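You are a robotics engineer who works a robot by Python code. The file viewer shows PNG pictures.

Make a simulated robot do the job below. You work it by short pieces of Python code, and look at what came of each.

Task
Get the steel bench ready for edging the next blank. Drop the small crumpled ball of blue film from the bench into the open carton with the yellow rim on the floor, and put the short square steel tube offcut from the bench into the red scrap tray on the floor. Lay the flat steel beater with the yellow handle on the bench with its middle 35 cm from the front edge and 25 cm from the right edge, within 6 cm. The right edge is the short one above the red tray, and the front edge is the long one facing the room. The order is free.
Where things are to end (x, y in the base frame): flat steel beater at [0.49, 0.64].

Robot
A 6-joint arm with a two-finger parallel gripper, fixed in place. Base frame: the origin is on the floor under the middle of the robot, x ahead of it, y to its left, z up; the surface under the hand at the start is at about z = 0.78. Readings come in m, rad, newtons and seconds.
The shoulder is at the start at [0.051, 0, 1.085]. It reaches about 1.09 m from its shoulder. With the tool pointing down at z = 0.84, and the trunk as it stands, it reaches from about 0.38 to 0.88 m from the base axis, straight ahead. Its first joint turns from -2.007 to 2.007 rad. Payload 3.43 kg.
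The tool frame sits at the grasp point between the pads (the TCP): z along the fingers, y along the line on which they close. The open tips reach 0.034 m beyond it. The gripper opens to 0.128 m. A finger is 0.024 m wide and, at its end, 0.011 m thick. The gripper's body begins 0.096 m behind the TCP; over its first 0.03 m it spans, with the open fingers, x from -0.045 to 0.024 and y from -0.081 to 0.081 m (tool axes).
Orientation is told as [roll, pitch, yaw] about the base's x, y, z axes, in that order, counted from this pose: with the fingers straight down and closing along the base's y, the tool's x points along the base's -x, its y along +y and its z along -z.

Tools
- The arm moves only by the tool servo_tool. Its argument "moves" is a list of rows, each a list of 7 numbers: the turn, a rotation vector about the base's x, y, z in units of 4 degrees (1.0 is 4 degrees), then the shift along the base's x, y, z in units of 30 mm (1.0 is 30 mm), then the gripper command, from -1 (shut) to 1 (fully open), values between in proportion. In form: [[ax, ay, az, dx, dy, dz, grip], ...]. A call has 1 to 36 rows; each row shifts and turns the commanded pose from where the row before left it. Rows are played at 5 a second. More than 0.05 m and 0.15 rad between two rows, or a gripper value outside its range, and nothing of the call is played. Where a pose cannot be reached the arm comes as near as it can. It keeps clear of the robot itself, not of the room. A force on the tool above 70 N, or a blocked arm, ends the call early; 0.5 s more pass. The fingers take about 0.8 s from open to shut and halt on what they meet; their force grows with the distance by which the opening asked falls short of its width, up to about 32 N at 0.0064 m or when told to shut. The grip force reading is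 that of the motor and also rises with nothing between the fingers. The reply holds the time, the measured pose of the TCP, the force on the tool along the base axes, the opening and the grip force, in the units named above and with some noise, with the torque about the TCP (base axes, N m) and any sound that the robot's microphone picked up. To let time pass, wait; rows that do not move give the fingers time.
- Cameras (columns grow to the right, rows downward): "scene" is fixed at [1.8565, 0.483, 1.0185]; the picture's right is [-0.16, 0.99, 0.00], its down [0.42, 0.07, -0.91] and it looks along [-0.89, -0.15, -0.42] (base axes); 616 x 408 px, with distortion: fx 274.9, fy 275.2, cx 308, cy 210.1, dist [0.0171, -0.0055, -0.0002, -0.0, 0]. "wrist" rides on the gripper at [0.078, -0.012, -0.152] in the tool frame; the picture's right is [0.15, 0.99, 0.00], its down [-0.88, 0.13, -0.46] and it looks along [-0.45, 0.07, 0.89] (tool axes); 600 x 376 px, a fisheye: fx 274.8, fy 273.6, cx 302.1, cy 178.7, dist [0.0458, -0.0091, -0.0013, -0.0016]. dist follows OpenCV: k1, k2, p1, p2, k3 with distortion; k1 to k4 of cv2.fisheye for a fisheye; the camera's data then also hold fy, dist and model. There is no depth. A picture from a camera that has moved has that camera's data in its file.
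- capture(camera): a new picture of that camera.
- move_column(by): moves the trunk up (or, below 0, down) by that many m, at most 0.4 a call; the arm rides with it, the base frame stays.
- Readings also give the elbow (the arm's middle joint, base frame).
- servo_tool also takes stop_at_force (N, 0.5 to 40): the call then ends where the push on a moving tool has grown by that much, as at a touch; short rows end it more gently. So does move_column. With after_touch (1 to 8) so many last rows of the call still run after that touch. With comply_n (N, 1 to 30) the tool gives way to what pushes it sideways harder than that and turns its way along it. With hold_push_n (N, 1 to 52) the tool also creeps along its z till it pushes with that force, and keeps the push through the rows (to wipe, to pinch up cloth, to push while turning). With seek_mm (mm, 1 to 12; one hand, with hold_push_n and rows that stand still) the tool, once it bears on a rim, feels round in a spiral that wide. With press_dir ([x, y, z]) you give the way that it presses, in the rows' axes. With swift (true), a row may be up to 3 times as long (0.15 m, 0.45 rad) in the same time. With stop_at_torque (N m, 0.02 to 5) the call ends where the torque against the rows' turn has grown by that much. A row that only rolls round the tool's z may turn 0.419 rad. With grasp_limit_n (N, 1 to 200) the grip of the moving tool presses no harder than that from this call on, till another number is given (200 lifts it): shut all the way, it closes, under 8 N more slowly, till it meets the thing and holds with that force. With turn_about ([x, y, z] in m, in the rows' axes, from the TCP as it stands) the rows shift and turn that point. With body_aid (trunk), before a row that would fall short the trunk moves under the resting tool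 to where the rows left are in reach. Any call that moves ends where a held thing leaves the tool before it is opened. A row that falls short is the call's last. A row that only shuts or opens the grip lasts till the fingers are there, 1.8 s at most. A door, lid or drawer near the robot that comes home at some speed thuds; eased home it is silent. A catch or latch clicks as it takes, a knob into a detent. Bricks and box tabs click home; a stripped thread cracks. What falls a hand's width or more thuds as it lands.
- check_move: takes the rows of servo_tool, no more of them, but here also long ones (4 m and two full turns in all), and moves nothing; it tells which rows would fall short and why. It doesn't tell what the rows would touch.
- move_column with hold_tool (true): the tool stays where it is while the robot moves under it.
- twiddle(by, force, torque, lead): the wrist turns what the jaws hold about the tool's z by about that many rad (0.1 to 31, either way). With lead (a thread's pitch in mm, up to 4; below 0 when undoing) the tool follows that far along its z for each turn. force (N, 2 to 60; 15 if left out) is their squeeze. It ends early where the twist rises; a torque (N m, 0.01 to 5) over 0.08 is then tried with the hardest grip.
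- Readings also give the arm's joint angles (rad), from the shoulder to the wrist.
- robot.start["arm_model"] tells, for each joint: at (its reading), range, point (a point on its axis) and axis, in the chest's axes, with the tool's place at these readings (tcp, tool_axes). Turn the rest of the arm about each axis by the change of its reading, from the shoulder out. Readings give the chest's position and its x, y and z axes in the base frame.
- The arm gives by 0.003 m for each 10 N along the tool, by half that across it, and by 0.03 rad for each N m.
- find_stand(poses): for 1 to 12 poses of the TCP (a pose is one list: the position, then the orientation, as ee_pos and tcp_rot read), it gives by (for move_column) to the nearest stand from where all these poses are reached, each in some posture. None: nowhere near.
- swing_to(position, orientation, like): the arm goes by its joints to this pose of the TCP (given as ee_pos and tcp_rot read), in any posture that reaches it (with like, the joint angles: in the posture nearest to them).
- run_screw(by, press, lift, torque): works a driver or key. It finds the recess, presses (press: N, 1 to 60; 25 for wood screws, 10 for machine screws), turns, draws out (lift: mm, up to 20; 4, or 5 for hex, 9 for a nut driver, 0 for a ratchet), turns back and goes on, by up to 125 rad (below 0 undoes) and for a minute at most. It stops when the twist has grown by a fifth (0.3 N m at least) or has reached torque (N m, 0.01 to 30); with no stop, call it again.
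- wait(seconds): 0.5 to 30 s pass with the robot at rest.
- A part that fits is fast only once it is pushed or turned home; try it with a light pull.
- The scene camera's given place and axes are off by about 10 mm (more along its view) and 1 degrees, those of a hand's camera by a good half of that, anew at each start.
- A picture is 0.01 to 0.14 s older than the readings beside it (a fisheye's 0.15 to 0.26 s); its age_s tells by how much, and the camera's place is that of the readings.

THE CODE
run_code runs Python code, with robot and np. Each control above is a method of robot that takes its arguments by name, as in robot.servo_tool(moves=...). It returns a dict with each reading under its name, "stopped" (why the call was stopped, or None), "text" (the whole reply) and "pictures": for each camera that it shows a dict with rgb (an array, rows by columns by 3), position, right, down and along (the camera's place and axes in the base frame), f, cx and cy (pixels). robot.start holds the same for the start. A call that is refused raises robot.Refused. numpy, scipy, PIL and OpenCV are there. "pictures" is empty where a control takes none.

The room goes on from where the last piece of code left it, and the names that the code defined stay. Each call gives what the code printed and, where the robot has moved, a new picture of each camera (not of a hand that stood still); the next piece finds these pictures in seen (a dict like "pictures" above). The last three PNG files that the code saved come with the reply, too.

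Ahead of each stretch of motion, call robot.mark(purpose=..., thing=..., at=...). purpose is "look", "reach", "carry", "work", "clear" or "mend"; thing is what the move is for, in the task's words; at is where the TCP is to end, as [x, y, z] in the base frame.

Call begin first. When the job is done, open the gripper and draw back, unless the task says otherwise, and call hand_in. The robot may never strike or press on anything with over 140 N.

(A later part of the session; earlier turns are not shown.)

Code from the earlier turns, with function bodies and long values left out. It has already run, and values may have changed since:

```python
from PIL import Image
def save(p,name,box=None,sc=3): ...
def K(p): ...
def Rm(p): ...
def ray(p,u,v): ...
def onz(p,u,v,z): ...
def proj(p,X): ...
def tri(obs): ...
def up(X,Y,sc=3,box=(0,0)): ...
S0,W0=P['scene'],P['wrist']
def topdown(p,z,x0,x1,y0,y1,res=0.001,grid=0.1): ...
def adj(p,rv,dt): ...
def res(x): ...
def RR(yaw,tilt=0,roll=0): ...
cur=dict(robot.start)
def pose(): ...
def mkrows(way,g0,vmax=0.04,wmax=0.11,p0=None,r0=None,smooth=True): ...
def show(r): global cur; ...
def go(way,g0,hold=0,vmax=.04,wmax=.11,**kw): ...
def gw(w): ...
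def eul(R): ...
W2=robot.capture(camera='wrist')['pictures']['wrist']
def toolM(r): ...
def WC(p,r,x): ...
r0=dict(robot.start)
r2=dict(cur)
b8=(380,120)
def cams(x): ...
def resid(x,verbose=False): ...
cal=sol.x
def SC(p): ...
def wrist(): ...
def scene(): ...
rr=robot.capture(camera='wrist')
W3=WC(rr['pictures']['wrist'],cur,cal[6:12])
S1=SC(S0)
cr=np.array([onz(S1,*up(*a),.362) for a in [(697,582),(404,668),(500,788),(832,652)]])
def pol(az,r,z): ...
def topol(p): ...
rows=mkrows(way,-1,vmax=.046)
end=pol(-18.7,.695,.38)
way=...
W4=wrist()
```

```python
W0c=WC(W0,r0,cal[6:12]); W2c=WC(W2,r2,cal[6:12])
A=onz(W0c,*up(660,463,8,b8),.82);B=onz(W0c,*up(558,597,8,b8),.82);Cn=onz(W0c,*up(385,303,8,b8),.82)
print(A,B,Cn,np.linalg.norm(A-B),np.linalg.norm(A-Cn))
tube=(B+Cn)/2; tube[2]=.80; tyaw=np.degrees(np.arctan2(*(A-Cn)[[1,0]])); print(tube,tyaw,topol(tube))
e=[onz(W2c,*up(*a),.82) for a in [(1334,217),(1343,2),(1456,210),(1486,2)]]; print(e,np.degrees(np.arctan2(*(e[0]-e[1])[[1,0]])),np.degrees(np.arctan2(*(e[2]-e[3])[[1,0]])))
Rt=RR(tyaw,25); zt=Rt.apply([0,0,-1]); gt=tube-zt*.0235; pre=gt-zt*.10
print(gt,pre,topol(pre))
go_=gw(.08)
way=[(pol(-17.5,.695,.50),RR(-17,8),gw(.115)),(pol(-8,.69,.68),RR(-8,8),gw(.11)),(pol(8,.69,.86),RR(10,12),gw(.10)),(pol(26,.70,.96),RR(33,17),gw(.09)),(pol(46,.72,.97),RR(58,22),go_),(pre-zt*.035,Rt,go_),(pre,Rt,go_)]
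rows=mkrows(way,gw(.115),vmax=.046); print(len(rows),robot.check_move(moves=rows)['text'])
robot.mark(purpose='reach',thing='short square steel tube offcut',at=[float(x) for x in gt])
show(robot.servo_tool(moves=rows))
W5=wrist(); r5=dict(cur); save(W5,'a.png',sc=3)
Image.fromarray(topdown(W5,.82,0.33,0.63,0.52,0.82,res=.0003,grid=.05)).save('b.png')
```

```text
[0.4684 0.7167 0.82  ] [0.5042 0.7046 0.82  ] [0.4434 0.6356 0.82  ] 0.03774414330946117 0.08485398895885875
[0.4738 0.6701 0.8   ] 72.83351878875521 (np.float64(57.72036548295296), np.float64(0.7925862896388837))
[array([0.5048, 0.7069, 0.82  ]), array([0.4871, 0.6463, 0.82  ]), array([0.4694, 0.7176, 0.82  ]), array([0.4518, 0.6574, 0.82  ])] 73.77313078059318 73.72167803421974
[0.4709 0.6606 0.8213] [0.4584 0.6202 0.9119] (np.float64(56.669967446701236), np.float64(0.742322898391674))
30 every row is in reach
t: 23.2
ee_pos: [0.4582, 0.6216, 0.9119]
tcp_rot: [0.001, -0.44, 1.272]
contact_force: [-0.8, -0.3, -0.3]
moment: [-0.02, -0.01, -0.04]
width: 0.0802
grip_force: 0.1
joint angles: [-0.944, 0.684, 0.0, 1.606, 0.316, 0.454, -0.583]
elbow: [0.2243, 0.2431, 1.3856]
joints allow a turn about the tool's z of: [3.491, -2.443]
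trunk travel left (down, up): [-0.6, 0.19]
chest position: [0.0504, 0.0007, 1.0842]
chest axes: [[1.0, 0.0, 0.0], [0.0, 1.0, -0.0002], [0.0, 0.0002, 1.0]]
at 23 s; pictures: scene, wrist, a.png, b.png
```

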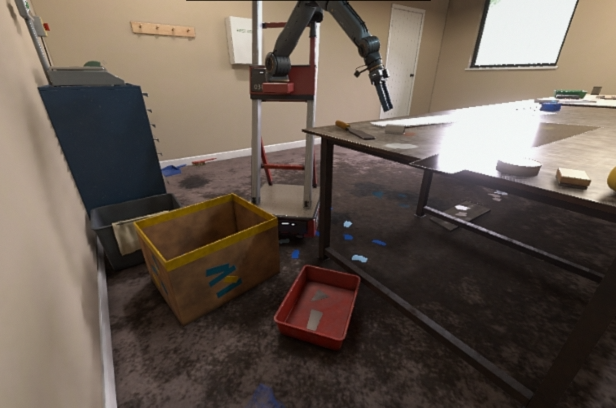

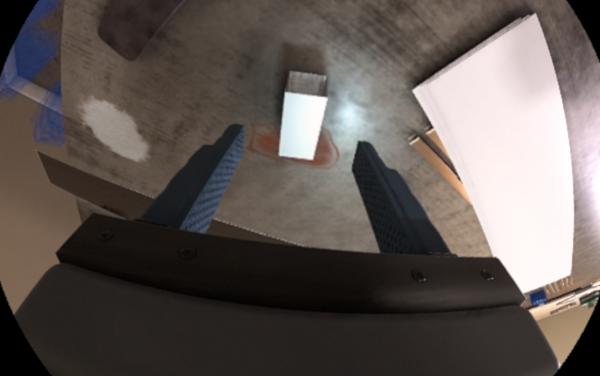

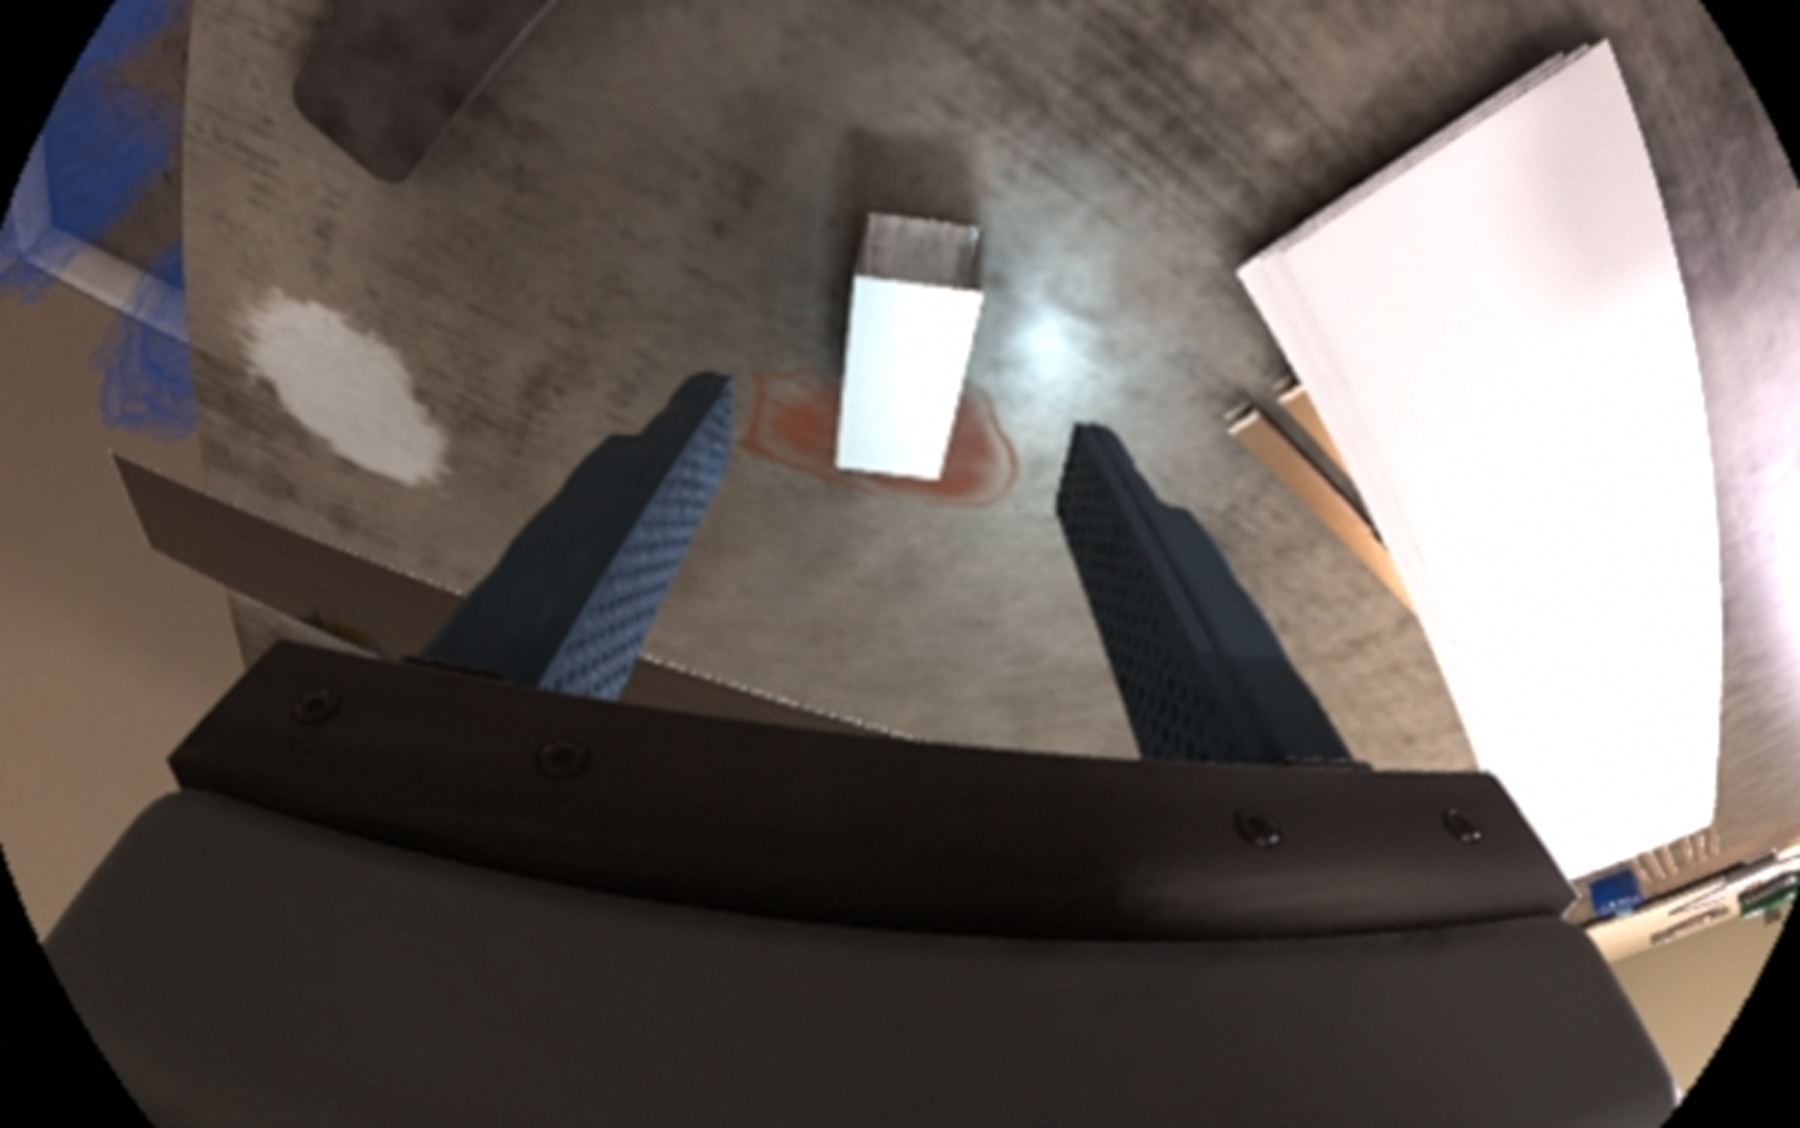

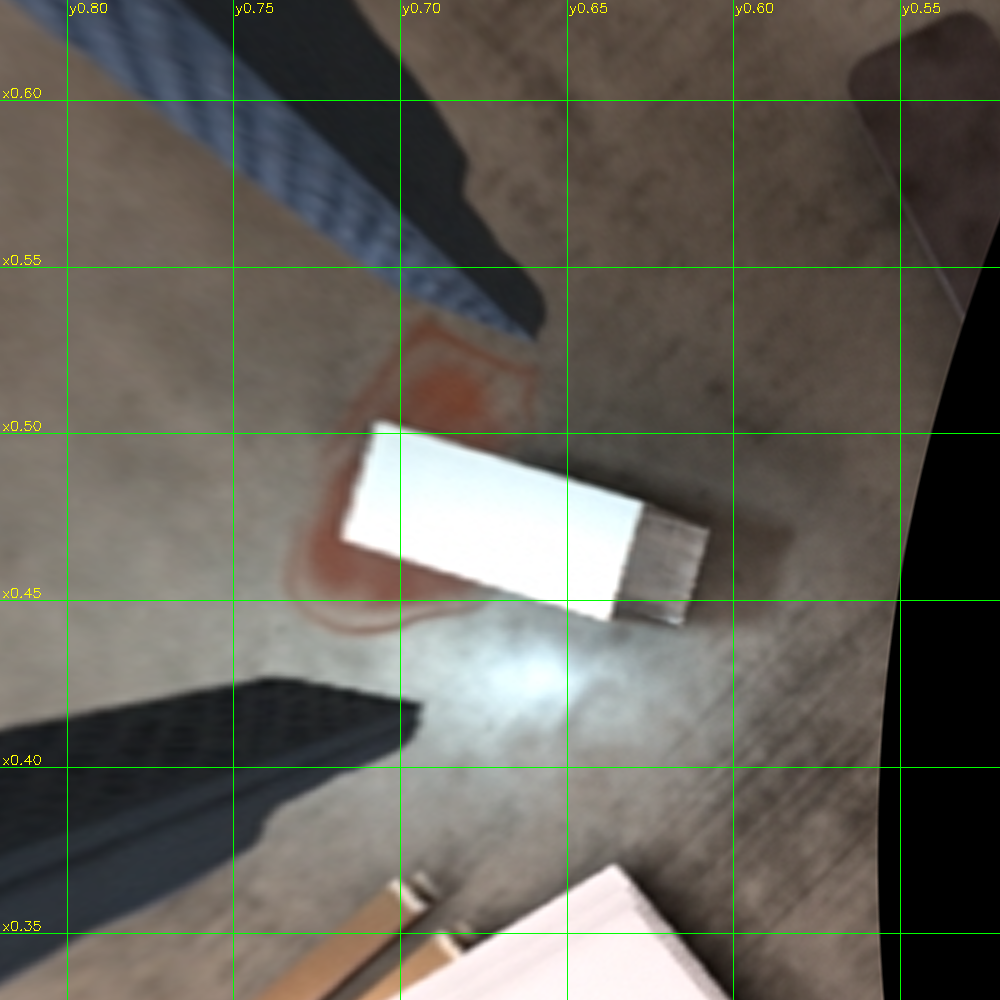

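```python
top=[onz(W5,*up(*a),.82) for a in [(855,277),(983,291),(940,479),(837,467)]]; print(top)
for t,a in zip(top,[(868,213),(979,226)]):
    d=ray(W5,*up(*a)); o=W5['position']; k=np.dot(t[:2]-o[:2],d[:2])/np.dot(d[:2],d[:2]); print('foot',o+k*d)
tube=np.mean(top,0); tube[2]=.801
ax=(top[2]+top[3]-top[0]-top[1]); tyaw=np.degrees(np.arctan2(ax[1],ax[0])); print(tube,tyaw)
Rt=RR(tyaw,25); zt=Rt.apply([0,0,-1]); gt=tube-zt*.0235; print(gt)
robot.mark(purpose='reach',thing='short square steel tube offcut',at=[float(x) for x in gt])
rows=mkrows([(gt,Rt,gw(.07))],go_,vmax=.025)+[[0]*6+[-1]]
show(robot.servo_tool(moves=rows,grasp_limit_n=28))
```

```text
[array([0.4793, 0.6278, 0.82  ]), array([0.4438, 0.6373, 0.82  ]), array([0.4677, 0.7173, 0.82  ]), array([0.5034, 0.707 , 0.82  ])]
foot [0.4791 0.6279 0.7834]
foot [0.4447 0.6372 0.7837]
[0.4735 0.6723 0.801 ] 73.24669829071017
[0.4707 0.6628 0.8223]
t: 26.3
ee_pos: [0.4724, 0.6622, 0.8231]
tcp_rot: [0.0, -0.432, 1.277]
contact_force: [-0.3, -0.4, 0.9]
moment: [0.0, 0.04, 0.01]
width: 0.038
grip_force: 25.7
joint angles: [-0.963, 0.897, 0.0, 1.449, 0.337, 0.401, -0.597]
elbow: [0.2503, 0.2896, 1.312]
joints allow a turn about the tool's z of: [3.491, -2.443]
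trunk travel left (down, up): [-0.6, 0.19]
chest position: [0.0504, 0.0007, 1.0841]
chest axes: [[1.0, -0.0001, 0.0], [0.0001, 1.0, -0.0001], [0.0, 0.0001, 1.0]]
at 26 s; pictures: scene, wrist
```

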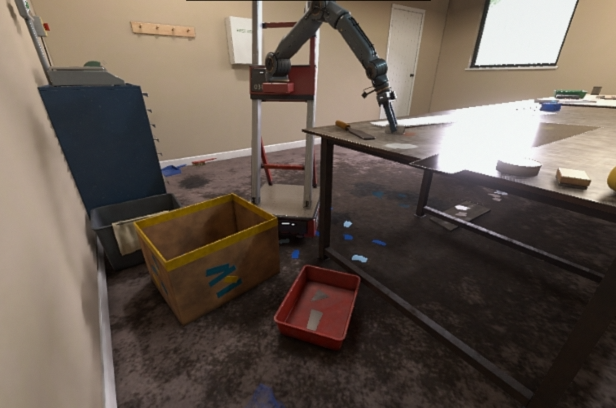

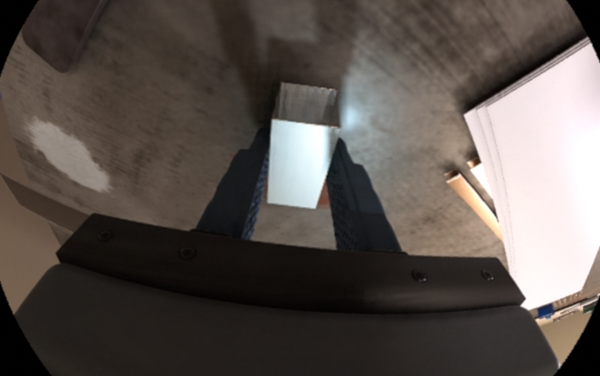

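```python
Wg=wrist(); rg=dict(cur)
def planar(az,r,z,tilt,sz):
    t=np.radians(tilt); wr,wz=r-.251*np.sin(t),z+.251*np.cos(t); d=np.hypot(wr,wz-sz); h=np.arccos(min(1,d/.844)); e=np.arctan2(wz-sz,wr)+h
    return [pol(az,0,sz),pol(az,.422*np.cos(e),sz+.422*np.sin(e)),pol(az,wr,wz),pol(az,r,z)],d
def seg(a,b,n=40): return np.linspace(a,b,n)
bc=np.array([.42,.217,.775]); bench=np.vstack([seg(bc,bc+.9*np.array([.707,.707,0]),200),seg(bc,bc+.5*np.array([-.707,.707,0]),100),seg([.45,.32,0],[.45,.32,.77],100)])
cart=np.vstack([seg(cr[3],cr[2],100),seg(cr[3],cr[0],100),seg(cr[3],cr[3]*[1,1,0])])
def clear(az,r,z,tilt,sz):
    J,d=planar(az,r,z,tilt,sz); A=np.vstack([seg(J[i],J[i+1]) for i in range(3)])
    f=lambda O: np.linalg.norm(A[:,None]-O[None],axis=2).min()
    return 'az %.1f z %.2f sh %.2f: elbow z %.3f  bench %.3f carton %.3f  wristdist %.3f'%(az,z,sz,J[1][2],f(bench),f(cart),d)
for dz in np.arange(0,.61,.1): print(clear(14.5,.86,.80-dz,25,1.084-dz))
for az,z in [(17,.19),(20,.17),(23,.14),(24,.1),(24,.045)]: print(clear(az,.86,z,25,.484))
way=[(gt+[0,-.005,.075],Rt,-1),(pol(47,.80,.935),RR(56,25),-1),(pol(32,.83,.925),RR(36,25),-1),(pol(20,.85,.87),RR(21,25),-1),(pol(14.5,.86,.80),RR(14.5,25),-1)]
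rows=mkrows(way,-1,vmax=.043); print(len(rows),robot.check_move(moves=rows)['text'])
```

```text
az 14.5 z 0.80 sh 1.08: elbow z 1.243  bench 0.326 carton 0.495  wristdist 0.756
az 14.5 z 0.70 sh 0.98: elbow z 1.143  bench 0.303 carton 0.409  wristdist 0.756
az 14.5 z 0.60 sh 0.88: elbow z 1.043  bench 0.243 carton 0.331  wristdist 0.756
az 14.5 z 0.50 sh 0.78: elbow z 0.943  bench 0.178 carton 0.269  wristdist 0.756
az 14.5 z 0.40 sh 0.68: elbow z 0.843  bench 0.127 carton 0.230  wristdist 0.756
az 14.5 z 0.30 sh 0.58: elbow z 0.743  bench 0.124 carton 0.196  wristdist 0.756
az 14.5 z 0.20 sh 0.48: elbow z 0.643  bench 0.178 carton 0.142  wristdist 0.756
az 17.0 z 0.19 sh 0.48: elbow z 0.637  bench 0.172 carton 0.146  wristdist 0.757
az 20.0 z 0.17 sh 0.48: elbow z 0.624  bench 0.164 carton 0.149  wristdist 0.759
az 23.0 z 0.14 sh 0.48: elbow z 0.604  bench 0.138 carton 0.155  wristdist 0.763
az 24.0 z 0.10 sh 0.48: elbow z 0.575  bench 0.130 carton 0.146  wristdist 0.770
az 24.0 z 0.04 sh 0.48: elbow z 0.530  bench 0.130 carton 0.130  wristdist 0.783
20 every row is in reach
at 26 s; pictures: scene, wrist
```

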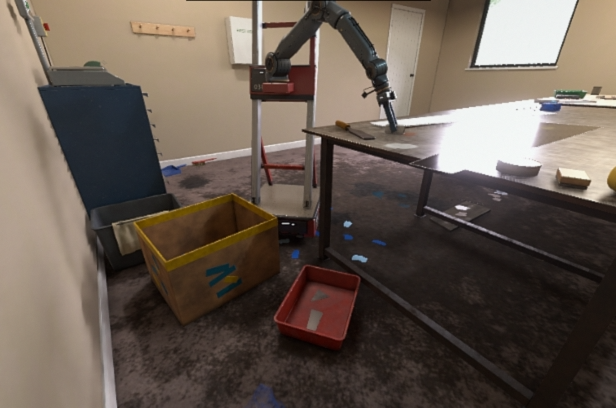

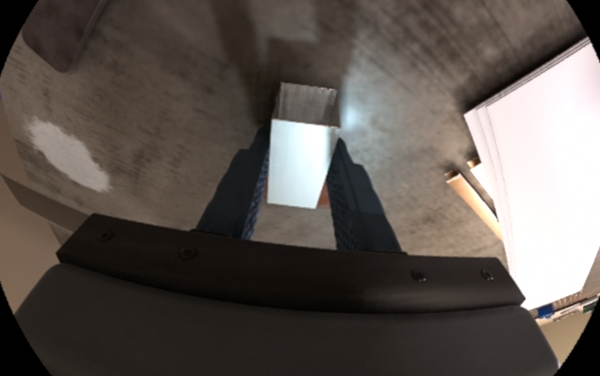

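```python
robot.mark(purpose='carry',thing='short square steel tube offcut',at=[.84,.35,.046])
show(robot.servo_tool(moves=rows))
if cur['stopped'] is None and .03<cur['width']<.045:
    W6=wrist(); r6=dict(cur)
    show(robot.move_column(by=-.3))
    W7=wrist(); r7=dict(cur)
    save(W6,'a.png',sc=2); save(W7,'b.png',sc=2); save(scene(),'c.png',box=(200,60,400,360),sc=4)
```

```text
t: 30.8
ee_pos: [0.8816, 0.2141, 0.7994]
tcp_rot: [0.004, -0.441, 0.252]
contact_force: [1.1, 0.3, -2.2]
moment: [0.02, 0.02, -0.02]
width: 0.038
grip_force: 25.5
joint angles: [-0.251, 1.082, 0.0, 1.133, 0.009, 0.487, -0.009]
elbow: [0.4264, 0.0956, 1.2437]
joints allow a turn about the tool's z of: [2.967, -2.967]
trunk travel left (down, up): [-0.6, 0.19]
chest position: [0.0505, 0.0006, 1.0842]
chest axes: [[1.0, 0.0, -0.0001], [0.0, 1.0, -0.0001], [0.0001, 0.0001, 1.0]]
t: 35.0
ee_pos: [0.8808, 0.2143, 0.4987]
tcp_rot: [0.004, -0.441, 0.252]
contact_force: [0.2, 0.4, -0.6]
moment: [0.02, 0.04, -0.02]
width: 0.038
grip_force: 25.7
joint angles: [-0.283, 0.915, 0.0, 1.491, -0.031, 0.297, 0.058]
elbow: [0.4779, 0.1039, 1.0089]
trunk travel left (down, up): [-0.3, 0.49]
chest position: [0.1337, -0.0001, 0.7867]
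chest axes: [[1.0, 0.0, -0.0001], [0.0, 1.0, -0.0001], [0.0001, 0.0001, 1.0]]
at 35 s; pictures: scene, wrist, a.png, b.png, c.png
```

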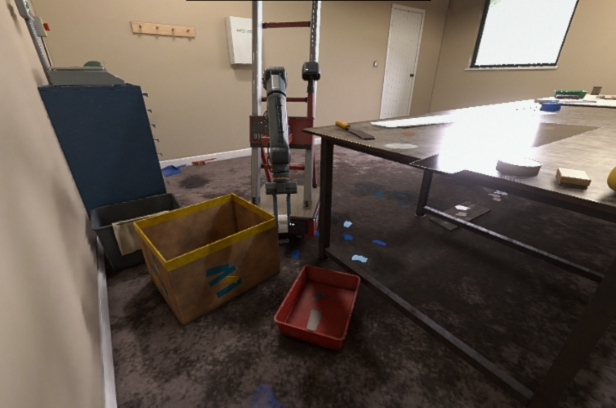

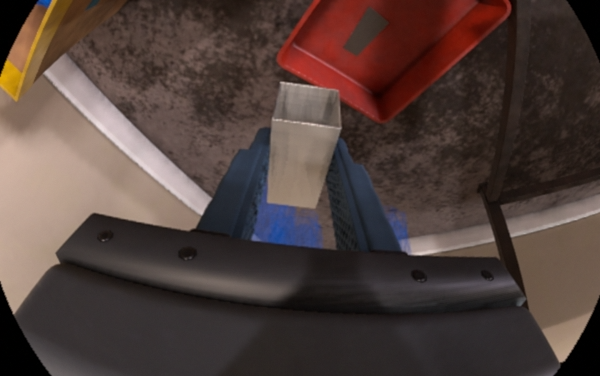

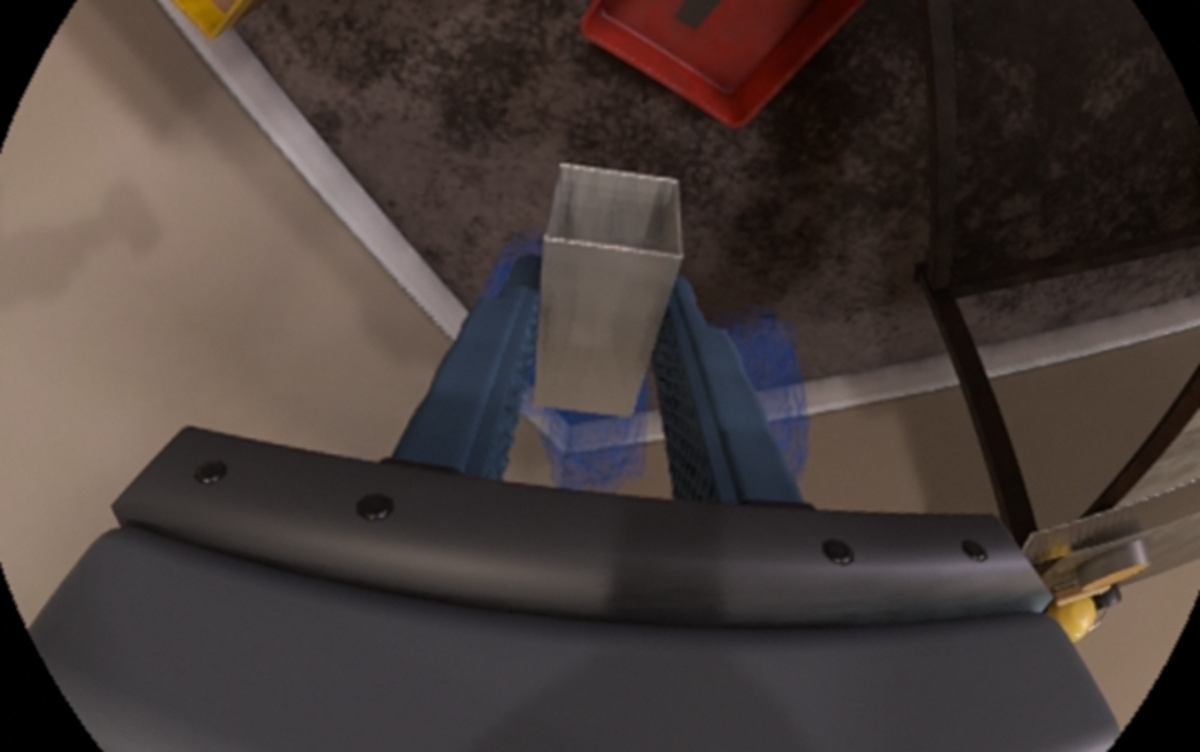

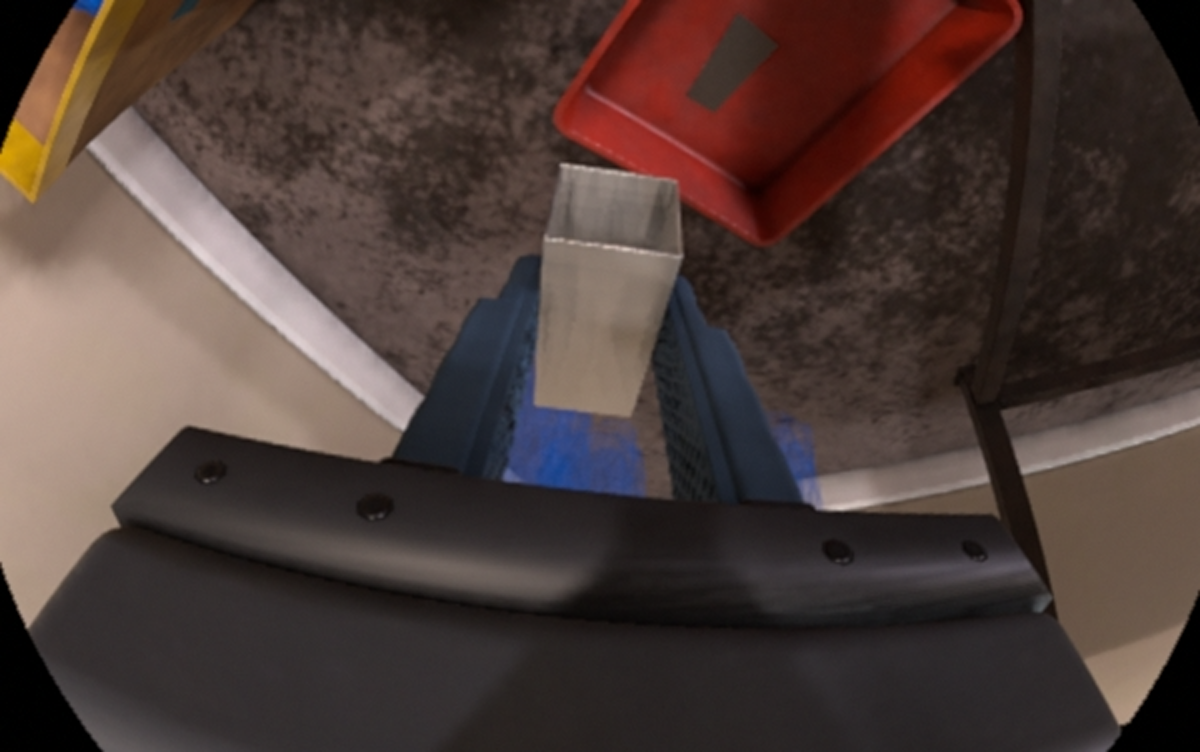

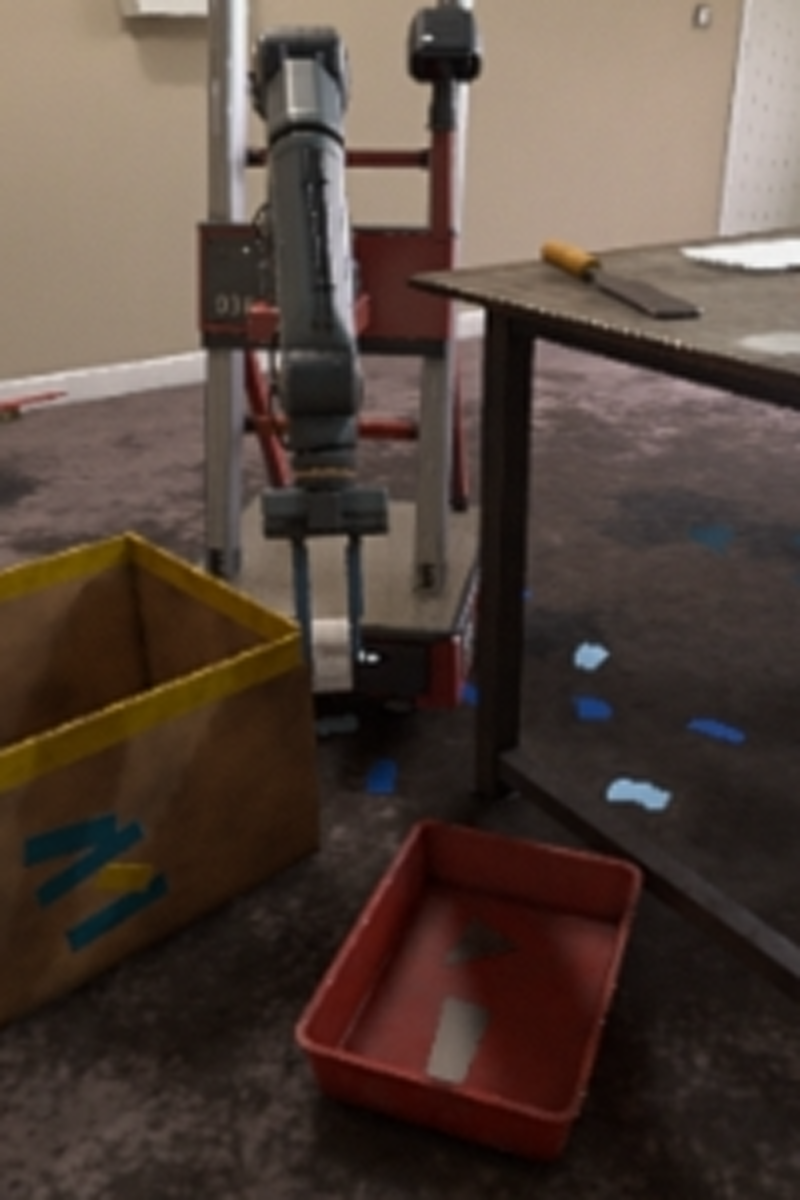

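```python
S7=scene()
def arm3(tcp,yaw,tilt,sh):
    w=np.array(tcp)-RR(yaw,tilt).apply([0,0,-1])*.251; v=w-sh; wr=np.hypot(v[0],v[1]); u=np.array([v[0],v[1],0])/wr
    d=np.linalg.norm(v); h=np.arccos(min(1,d/.844)); e=np.arctan2(v[2],wr)+h
    return [sh,sh+.422*(u*np.cos(e)+np.array([0,0,np.sin(e)])),w,np.array(tcp)]
def clear(tcp,yaw,tilt,dz):
    sh=np.array([.0505+.278*dz,0,1.084-.992*dz]); J=arm3(tcp,yaw,tilt,sh); A=np.vstack([seg(J[i],J[i+1]) for i in range(3)])
    f=lambda O: np.linalg.norm(A[:,None]-O[None],axis=2).min()
    return '%s dz %.2f elbow %s bench %.3f carton %.3f'%(np.round(tcp,2),dz,J[1],f(bench),f(cart))
for dz in (.3,.4,.5,.59): print(clear([.881,.214,.8-dz],14.5,25,dz))
for t,y in [([.88,.28,.19],22),([.88,.34,.15],27),([.88,.39,.11],30),([.88,.39,.046],30)]: print(clear(t,y,25,.59))
c4=(200,60)
for k,a,b,c in [('near R',(558,120),(583,25),(298,1042)),('near L',(765,245),(735,127),(572,1120))]:
    print(k,tri([(W7,*up(*a,2)),(W6,*up(*b,2)),(S7,*up(*c,4,c4))]))
print('far L',tri([(W7,*up(1021,15,2)),(S7,*up(641,868,4,c4))]))
print('strip',tri([(W7,*up(737,13,2)),(S7,*up(447,997,4,c4))]),tri([(W7,*up(714,111,2)),(S7,*up(464,1083,4,c4))]))
Sa=SC(S0); Sa=dict(Sa); Sa['position']=Sa['position']+np.array([.0833,0,-.2974])
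print('mast box now',tri([(Sa,*up(942,58)),(S7,*up(446,72,4,c4))]))
Image.fromarray(topdown(S7,0.005,0.55,1.15,0.1,0.7,res=.0007,grid=.05)).save('a.png')
```

```text
[0.88 0.21 0.5 ] dz 0.30 elbow [0.4774 0.0999 1.0102] bench 0.220 carton 0.267
[0.88 0.21 0.4 ] dz 0.40 elbow [0.4939 0.101  0.927 ] bench 0.168 carton 0.228
[0.88 0.21 0.3 ] dz 0.50 elbow [0.5105 0.1022 0.8422] bench 0.139 carton 0.194
[0.88 0.21 0.21] dz 0.59 elbow [0.5254 0.1034 0.7647] bench 0.149 carton 0.163
[0.88 0.28 0.19] dz 0.59 elbow [0.5325 0.1347 0.7413] bench 0.138 carton 0.187
[0.88 0.34 0.15] dz 0.59 elbow [0.5443 0.1685 0.7011] bench 0.143 carton 0.197
[0.88 0.39 0.11] dz 0.59 elbow [0.5515 0.1979 0.658 ] bench 0.157 carton 0.204
[0.88 0.39 0.05] dz 0.59 elbow [0.566  0.2065 0.6077] bench 0.157 carton 0.179
near R (array([1.0433, 0.2053, 0.0925]), [0.0006245760136730533, 0.0016373868713157624, 0.0018126531952348385])
near L (array([1.0986, 0.4919, 0.0949]), [0.0030162134434294917, 0.004451199536610377, 0.006493118272861774])
far L (array([0.7062, 0.5629, 0.0925]), [0.006197789534625776, 0.006197789534625671])
strip (array([0.8832, 0.339 , 0.0155]), [0.003955323074512212, 0.003955323074512028]) (array([1.0004, 0.3753, 0.0125]), [0.004258358265719537, 0.004258358265719418])
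mast box now (array([0.0723, 0.2131, 1.0136]), [9.92316411404477e-05, 9.923164114046384e-05])
at 35 s; pictures: a.png
```

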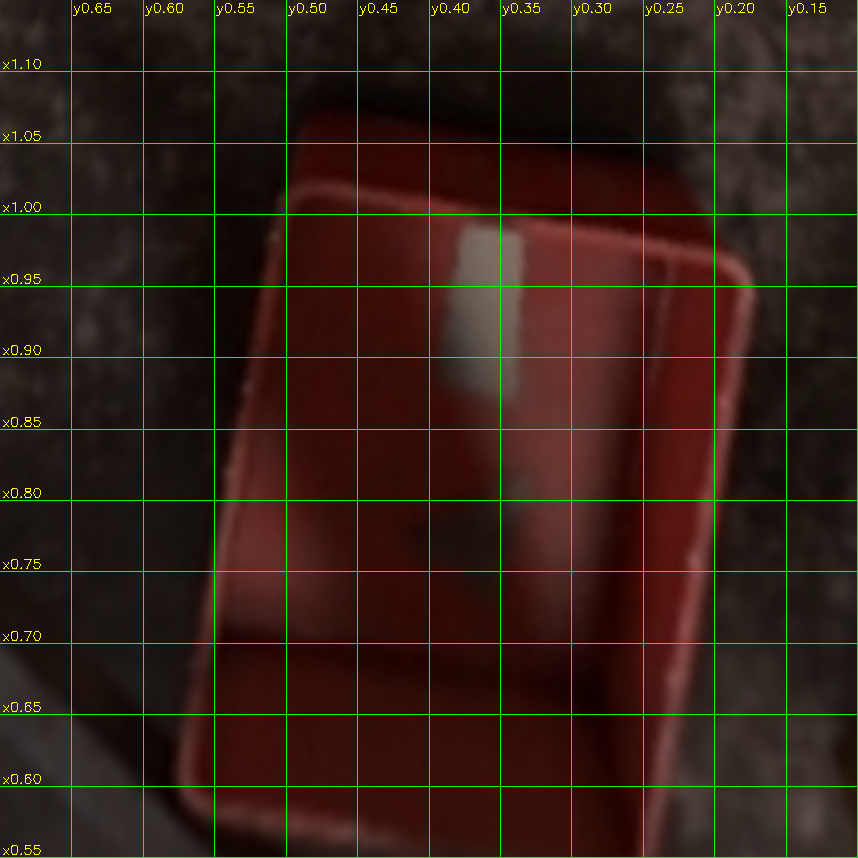

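```python
for t,y in [([.875,.29,.175],23),([.862,.37,.135],29),([.85,.42,.095],33),([.85,.42,.046],33)]: print(clear(t,y,25,.59))
robot.mark(purpose='carry',thing='short square steel tube offcut',at=[.85,.42,.046])
show(robot.move_column(by=-.29))
if cur['stopped'] is None:
    way=[([.875,.29,.18],RR(23,25),-1),([.862,.37,.14],RR(29,25),-1),([.85,.42,.10],RR(33,25),-1),([.85,.42,.07],RR(33,25),-1)]
    rows=mkrows(way,-1,vmax=.035); t=robot.check_move(moves=rows)['text']; print(t)
    if 'every row' in t:
        show(robot.servo_tool(moves=rows))
W8=wrist(); save(W8,'a.png',sc=2); save(scene(),'c.png',box=(220,100,400,360),sc=4)
```

```text
[0.88 0.29 0.18] dz 0.59 elbow [0.5362 0.1421 0.732 ] bench 0.139 carton 0.183
[0.86 0.37 0.14] dz 0.59 elbow [0.5401 0.187  0.6915] bench 0.135 carton 0.202
[0.85 0.42 0.1 ] dz 0.59 elbow [0.542  0.2171 0.6527] bench 0.137 carton 0.211
[0.85 0.42 0.05] dz 0.59 elbow [0.553  0.2243 0.6137] bench 0.137 carton 0.194
t: 39.0
ee_pos: [0.8808, 0.2142, 0.2106]
tcp_rot: [0.004, -0.441, 0.252]
contact_force: [0.0, -0.4, -1.3]
moment: [0.0, 0.04, -0.02]
width: 0.038
grip_force: 25.2
joint angles: [-0.319, 0.784, 0.0, 1.77, -0.168, 0.15, 0.229]
elbow: [0.5237, 0.1017, 0.763]
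trunk travel left (down, up): [-0.01, 0.78]
chest position: [0.2155, 0.0004, 0.4946]
chest axes: [[1.0, 0.0, -0.0002], [0.0, 1.0, -0.0001], [0.0002, 0.0001, 1.0]]
every row is in reach
t: 41.4
ee_pos: [0.8509, 0.4209, 0.0678]
tcp_rot: [-0.005, -0.433, 0.571]
contact_force: [-0.6, 0.7, -1.0]
moment: [0.01, -0.02, 0.02]
width: 0.038
grip_force: 25.7
joint angles: [-0.588, 1.148, 0.0, 1.436, -0.108, 0.126, 0.124]
elbow: [0.5455, 0.2239, 0.6305]
joints allow a turn about the tool's z of: [2.967, -3.142]
trunk travel left (down, up): [-0.01, 0.78]
chest position: [0.2155, 0.0005, 0.4946]
chest axes: [[1.0, 0.0, -0.0002], [0.0, 1.0, -0.0001], [0.0002, 0.0001, 1.0]]
at 41 s; pictures: scene, wrist, a.png, c.png
```

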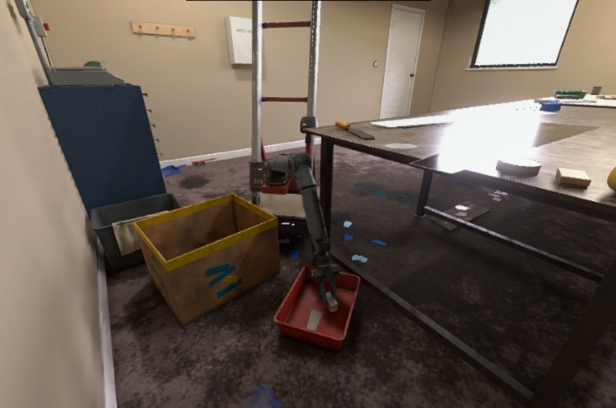

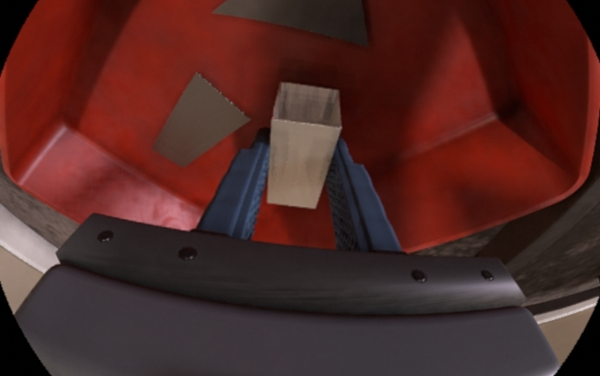

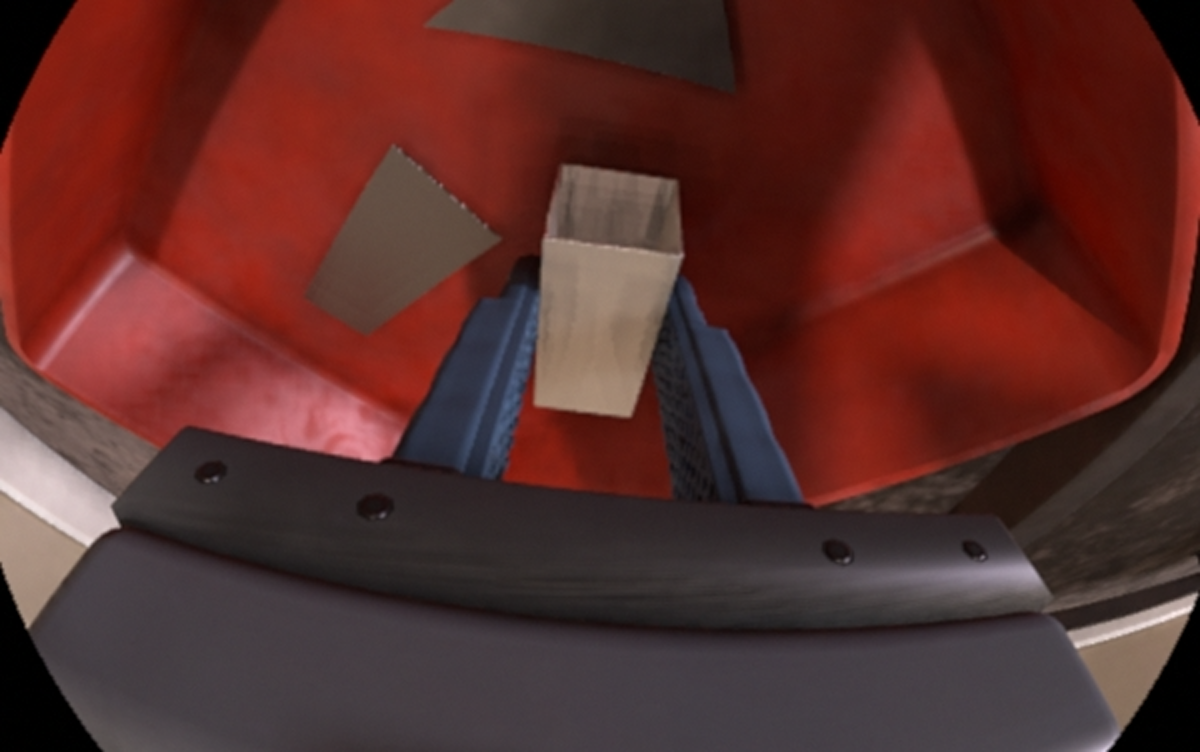

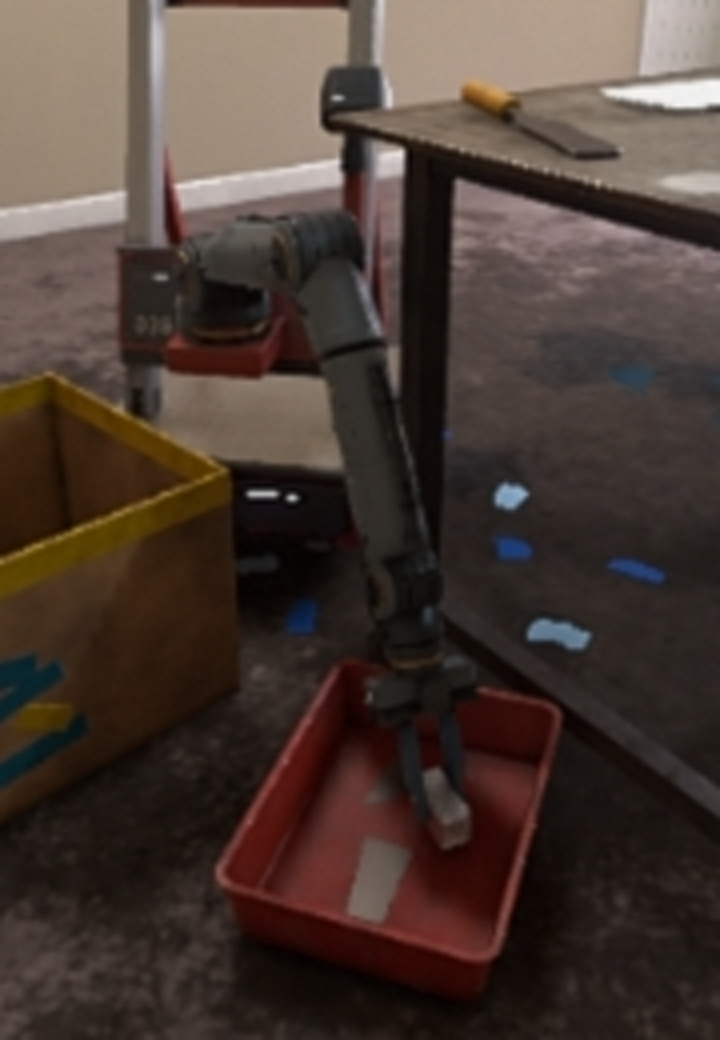

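```python
robot.mark(purpose='carry',thing='short square steel tube offcut',at=[.85,.42,.045])
show(robot.servo_tool(moves=[[0,0,0,0,0,-.004/.03,-1]]*3+[[0,0,0,0,0,-.0025/.03,-1]]*7,stop_at_force=3))
```

```text
t: 43.7
ee_pos: [0.8502, 0.4197, 0.0478]
tcp_rot: [-0.005, -0.433, 0.571]
contact_force: [-0.6, 0.0, 0.7]
moment: [0.06, -0.03, 0.0]
width: 0.038
grip_force: 24.9
joint angles: [-0.588, 1.19, 0.0, 1.41, -0.12, 0.108, 0.138]
elbow: [0.5504, 0.2234, 0.6164]
joints allow a turn about the tool's z of: [2.967, -3.142]
trunk travel left (down, up): [-0.011, 0.779]
chest position: [0.2155, 0.0004, 0.4946]
chest axes: [[1.0, 0.0, -0.0001], [0.0, 1.0, -0.0001], [0.0001, 0.0001, 1.0]]
stopped in row 9: the force on the tool changed by as much as was asked; the commanded pose now lies on the row's line, as far along as the tool got
at 44 s; pictures: scene, wrist
```

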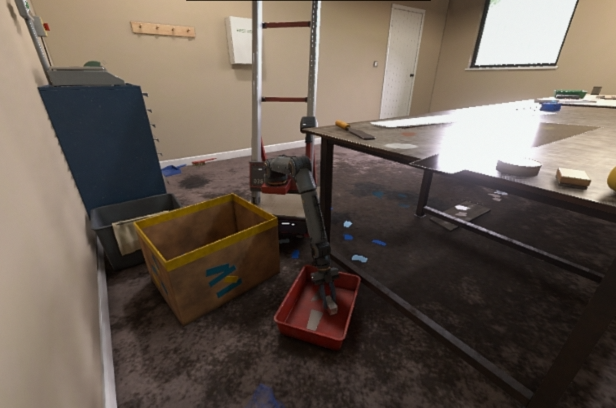

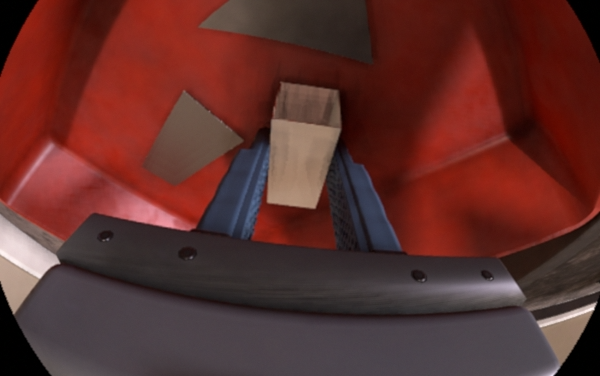

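```python
robot.mark(purpose='clear',thing='short square steel tube offcut',at=[.875,.225,.21])
g7=gw(.072)
way=[([.846,.417,.11],RR(33,25),g7),([.86,.36,.15],RR(29,25),g7),([.87,.29,.185],RR(24,25),g7),([.875,.225,.21],RR(19,25),g7)]
rows=[[0]*6+[g7]]+mkrows(way,g7,vmax=.04)
t=robot.check_move(moves=rows)['text']; print(t)
for dz in (.59,.5,.4,.3,.19): print(clear([.875,.225,.8-dz],19,25,dz))
if 'every row' in t: show(robot.servo_tool(moves=rows))
W9=wrist(); save(W9,'a.png',sc=2); save(scene(),'c.png',box=(220,100,400,360),sc=4)
```

```text
every row is in reach
[0.88 0.22 0.21] dz 0.59 elbow [0.5238 0.1052 0.7659] bench 0.147 carton 0.164
[0.88 0.22 0.3 ] dz 0.50 elbow [0.5088 0.1039 0.8436] bench 0.137 carton 0.196
[0.88 0.22 0.4 ] dz 0.40 elbow [0.4923 0.1027 0.9285] bench 0.168 carton 0.232
[0.88 0.22 0.5 ] dz 0.30 elbow [0.4758 0.1016 1.0119] bench 0.217 carton 0.271
[0.88 0.22 0.61] dz 0.19 elbow [0.4578 0.1006 1.1012] bench 0.263 carton 0.341
t: 46.8
ee_pos: [0.8747, 0.2248, 0.2105]
tcp_rot: [0.001, -0.437, 0.332]
contact_force: [0.3, -0.6, -0.4]
moment: [0.03, 0.01, 0.0]
width: 0.072
grip_force: 0.0
joint angles: [-0.326, 0.782, 0.0, 1.777, 0.03, 0.145, -0.033]
elbow: [0.5234, 0.1023, 0.7655]
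joints allow a turn about the tool's z of: [3.142, -2.967]
trunk travel left (down, up): [-0.011, 0.779]
chest position: [0.2155, 0.0004, 0.4946]
chest axes: [[1.0, 0.0001, -0.0001], [-0.0001, 1.0, 0.0], [0.0001, 0.0, 1.0]]
at 47 s; pictures: scene, wrist, a.png, c.png
```

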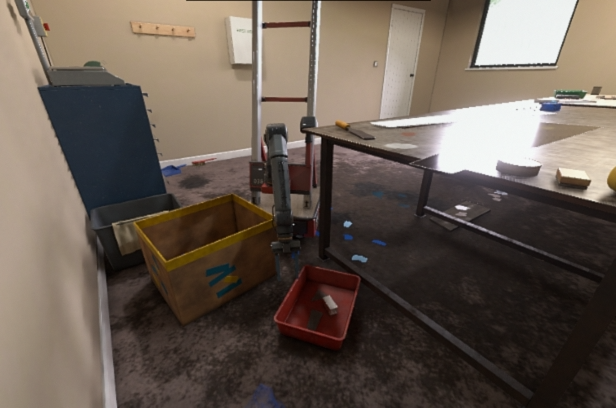

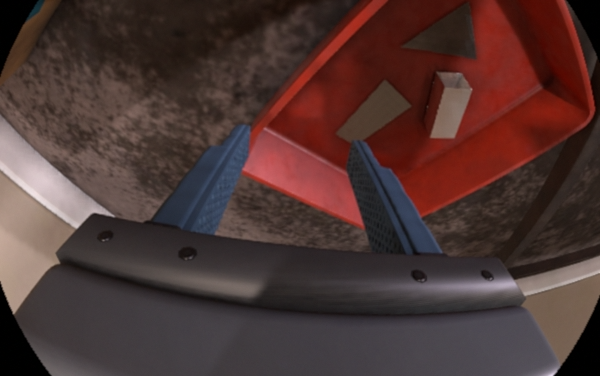

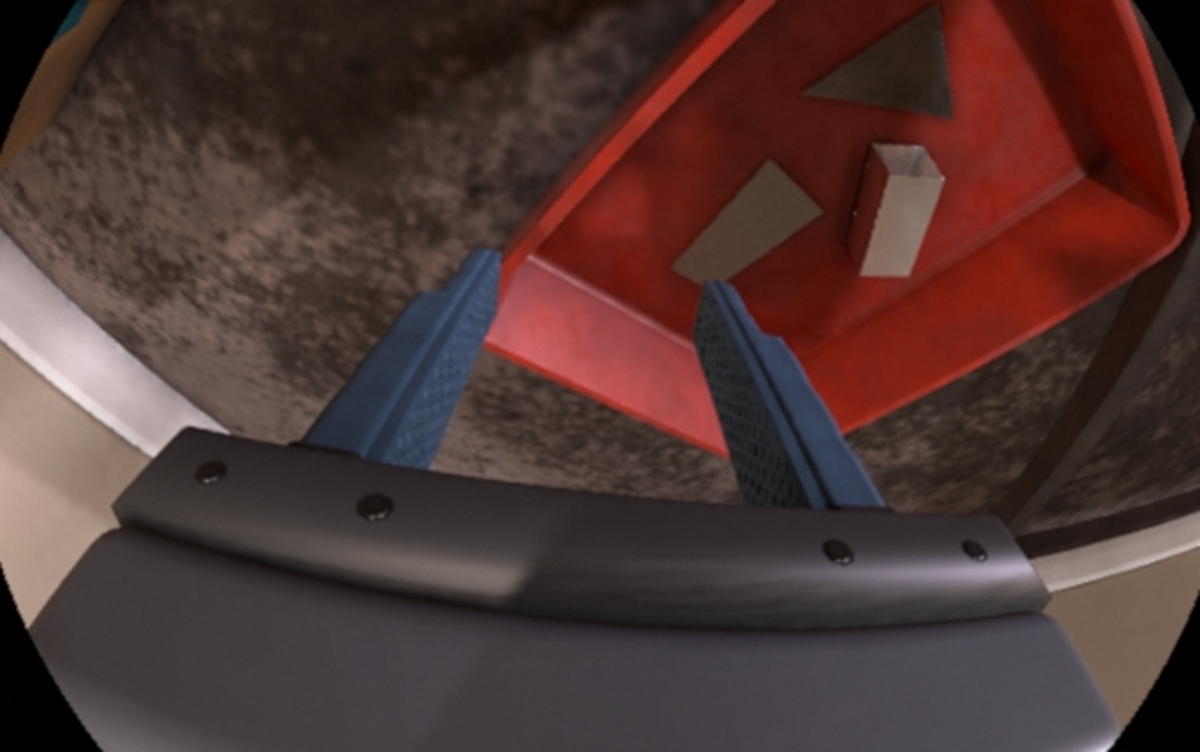

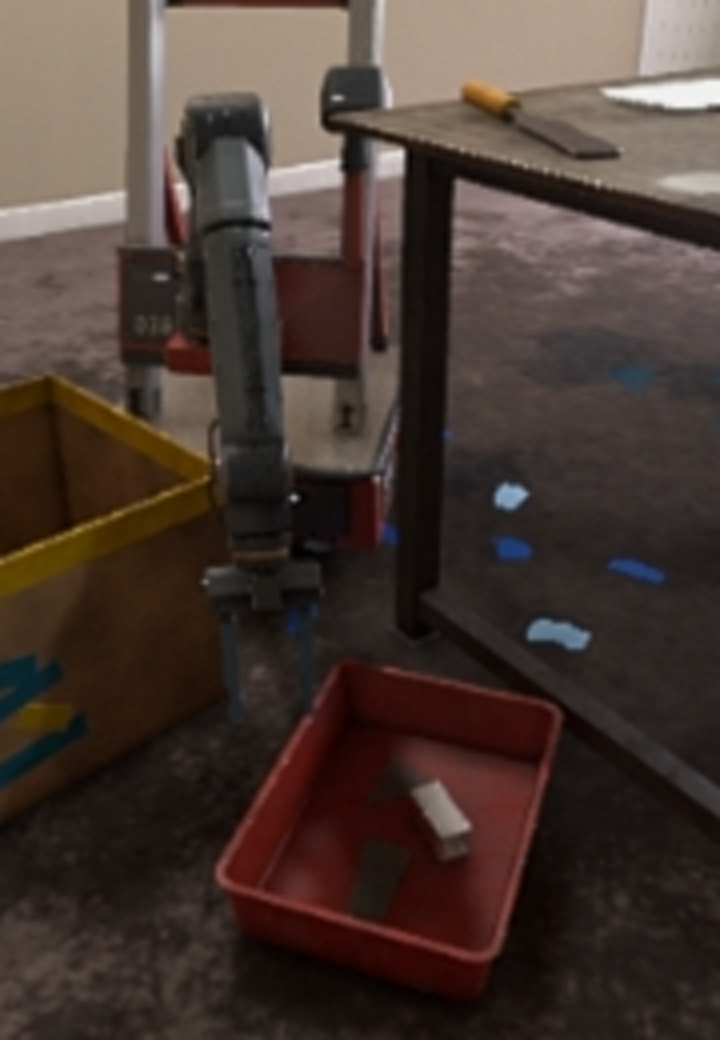

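```python
gb=np.array([.520,.486,.819]); Rbe=RR(26.6,0)
robot.mark(purpose='reach',thing='flat steel beater with the yellow handle',at=[float(x) for x in gb])
show(robot.move_column(by=.4))
if cur['stopped'] is None:
    g9=gw(.09)
    way=[([.81,.245,.78],RR(20,17),g7),([.72,.30,.91],RR(23,9),gw(.08)),([.60,.42,.955],RR(26,2),g9),([.53,.478,.94],Rbe,g9),([.52,.486,.905],Rbe,g9)]
    for w,tl in zip(way,(17,9,2,0,0)): print(clear(w[0],25,tl,.19))
    rows=mkrows(way,g7,vmax=.044); t=robot.check_move(moves=rows)['text']; print(len(rows),t)
    if 'every row' in t: show(robot.servo_tool(moves=rows))
W10=wrist(); r10=dict(cur); save(W10,'a.png',sc=3)
Image.fromarray(topdown(W10,.793,0.30,0.70,0.30,0.65,res=.0004,grid=.05)).save('b.png')
save(scene(),'c.png',box=(310,60,410,160),sc=10)
```

```text
t: 52.2
ee_pos: [0.8752, 0.2264, 0.6102]
tcp_rot: [0.002, -0.435, 0.333]
contact_force: [-0.8, -0.5, -0.3]
moment: [-0.03, 0.01, -0.01]
width: 0.072
grip_force: 0.0
joint angles: [-0.276, 0.967, 0.0, 1.379, 0.07, 0.361, -0.117]
elbow: [0.4573, 0.1022, 1.0997]
trunk travel left (down, up): [-0.411, 0.379]
chest position: [0.1023, 0.0004, 0.8961]
chest axes: [[1.0, 0.0, -0.0001], [0.0, 1.0, -0.0001], [0.0001, 0.0001, 1.0]]
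[0.81 0.24 0.78] dz 0.19 elbow [0.3812 0.0929 1.1993] bench 0.255 carton 0.468
[0.72 0.3  0.91] dz 0.19 elbow [0.3136 0.1026 1.2467] bench 0.204 carton 0.585
[0.6  0.42 0.96] dz 0.19 elbow [0.2729 0.1444 1.2539] bench 0.181 carton 0.637
[0.53 0.48 0.94] dz 0.19 elbow [0.2521 0.1667 1.2535] bench 0.197 carton 0.637
[0.52 0.49 0.9 ] dz 0.19 elbow [0.2522 0.1737 1.2501] bench 0.177 carton 0.637
17 every row is in reach
t: 56.1
ee_pos: [0.5199, 0.4851, 0.9044]
tcp_rot: [0.0, -0.004, 0.468]
contact_force: [-0.4, -0.2, 0.1]
moment: [-0.04, 0.01, -0.03]
width: 0.0895
grip_force: 0.1
joint angles: [-0.864, 0.471, 0.0, 1.428, -0.002, 1.239, 0.394]
elbow: [0.2524, 0.1728, 1.2509]
joints allow a turn about the tool's z of: [2.618, -3.316]
trunk travel left (down, up): [-0.411, 0.379]
chest position: [0.1023, 0.0004, 0.8961]
chest axes: [[1.0, 0.0, -0.0001], [0.0, 1.0, -0.0001], [0.0001, 0.0001, 1.0]]
at 56 s; pictures: scene, wrist, a.png, b.png, c.png
```

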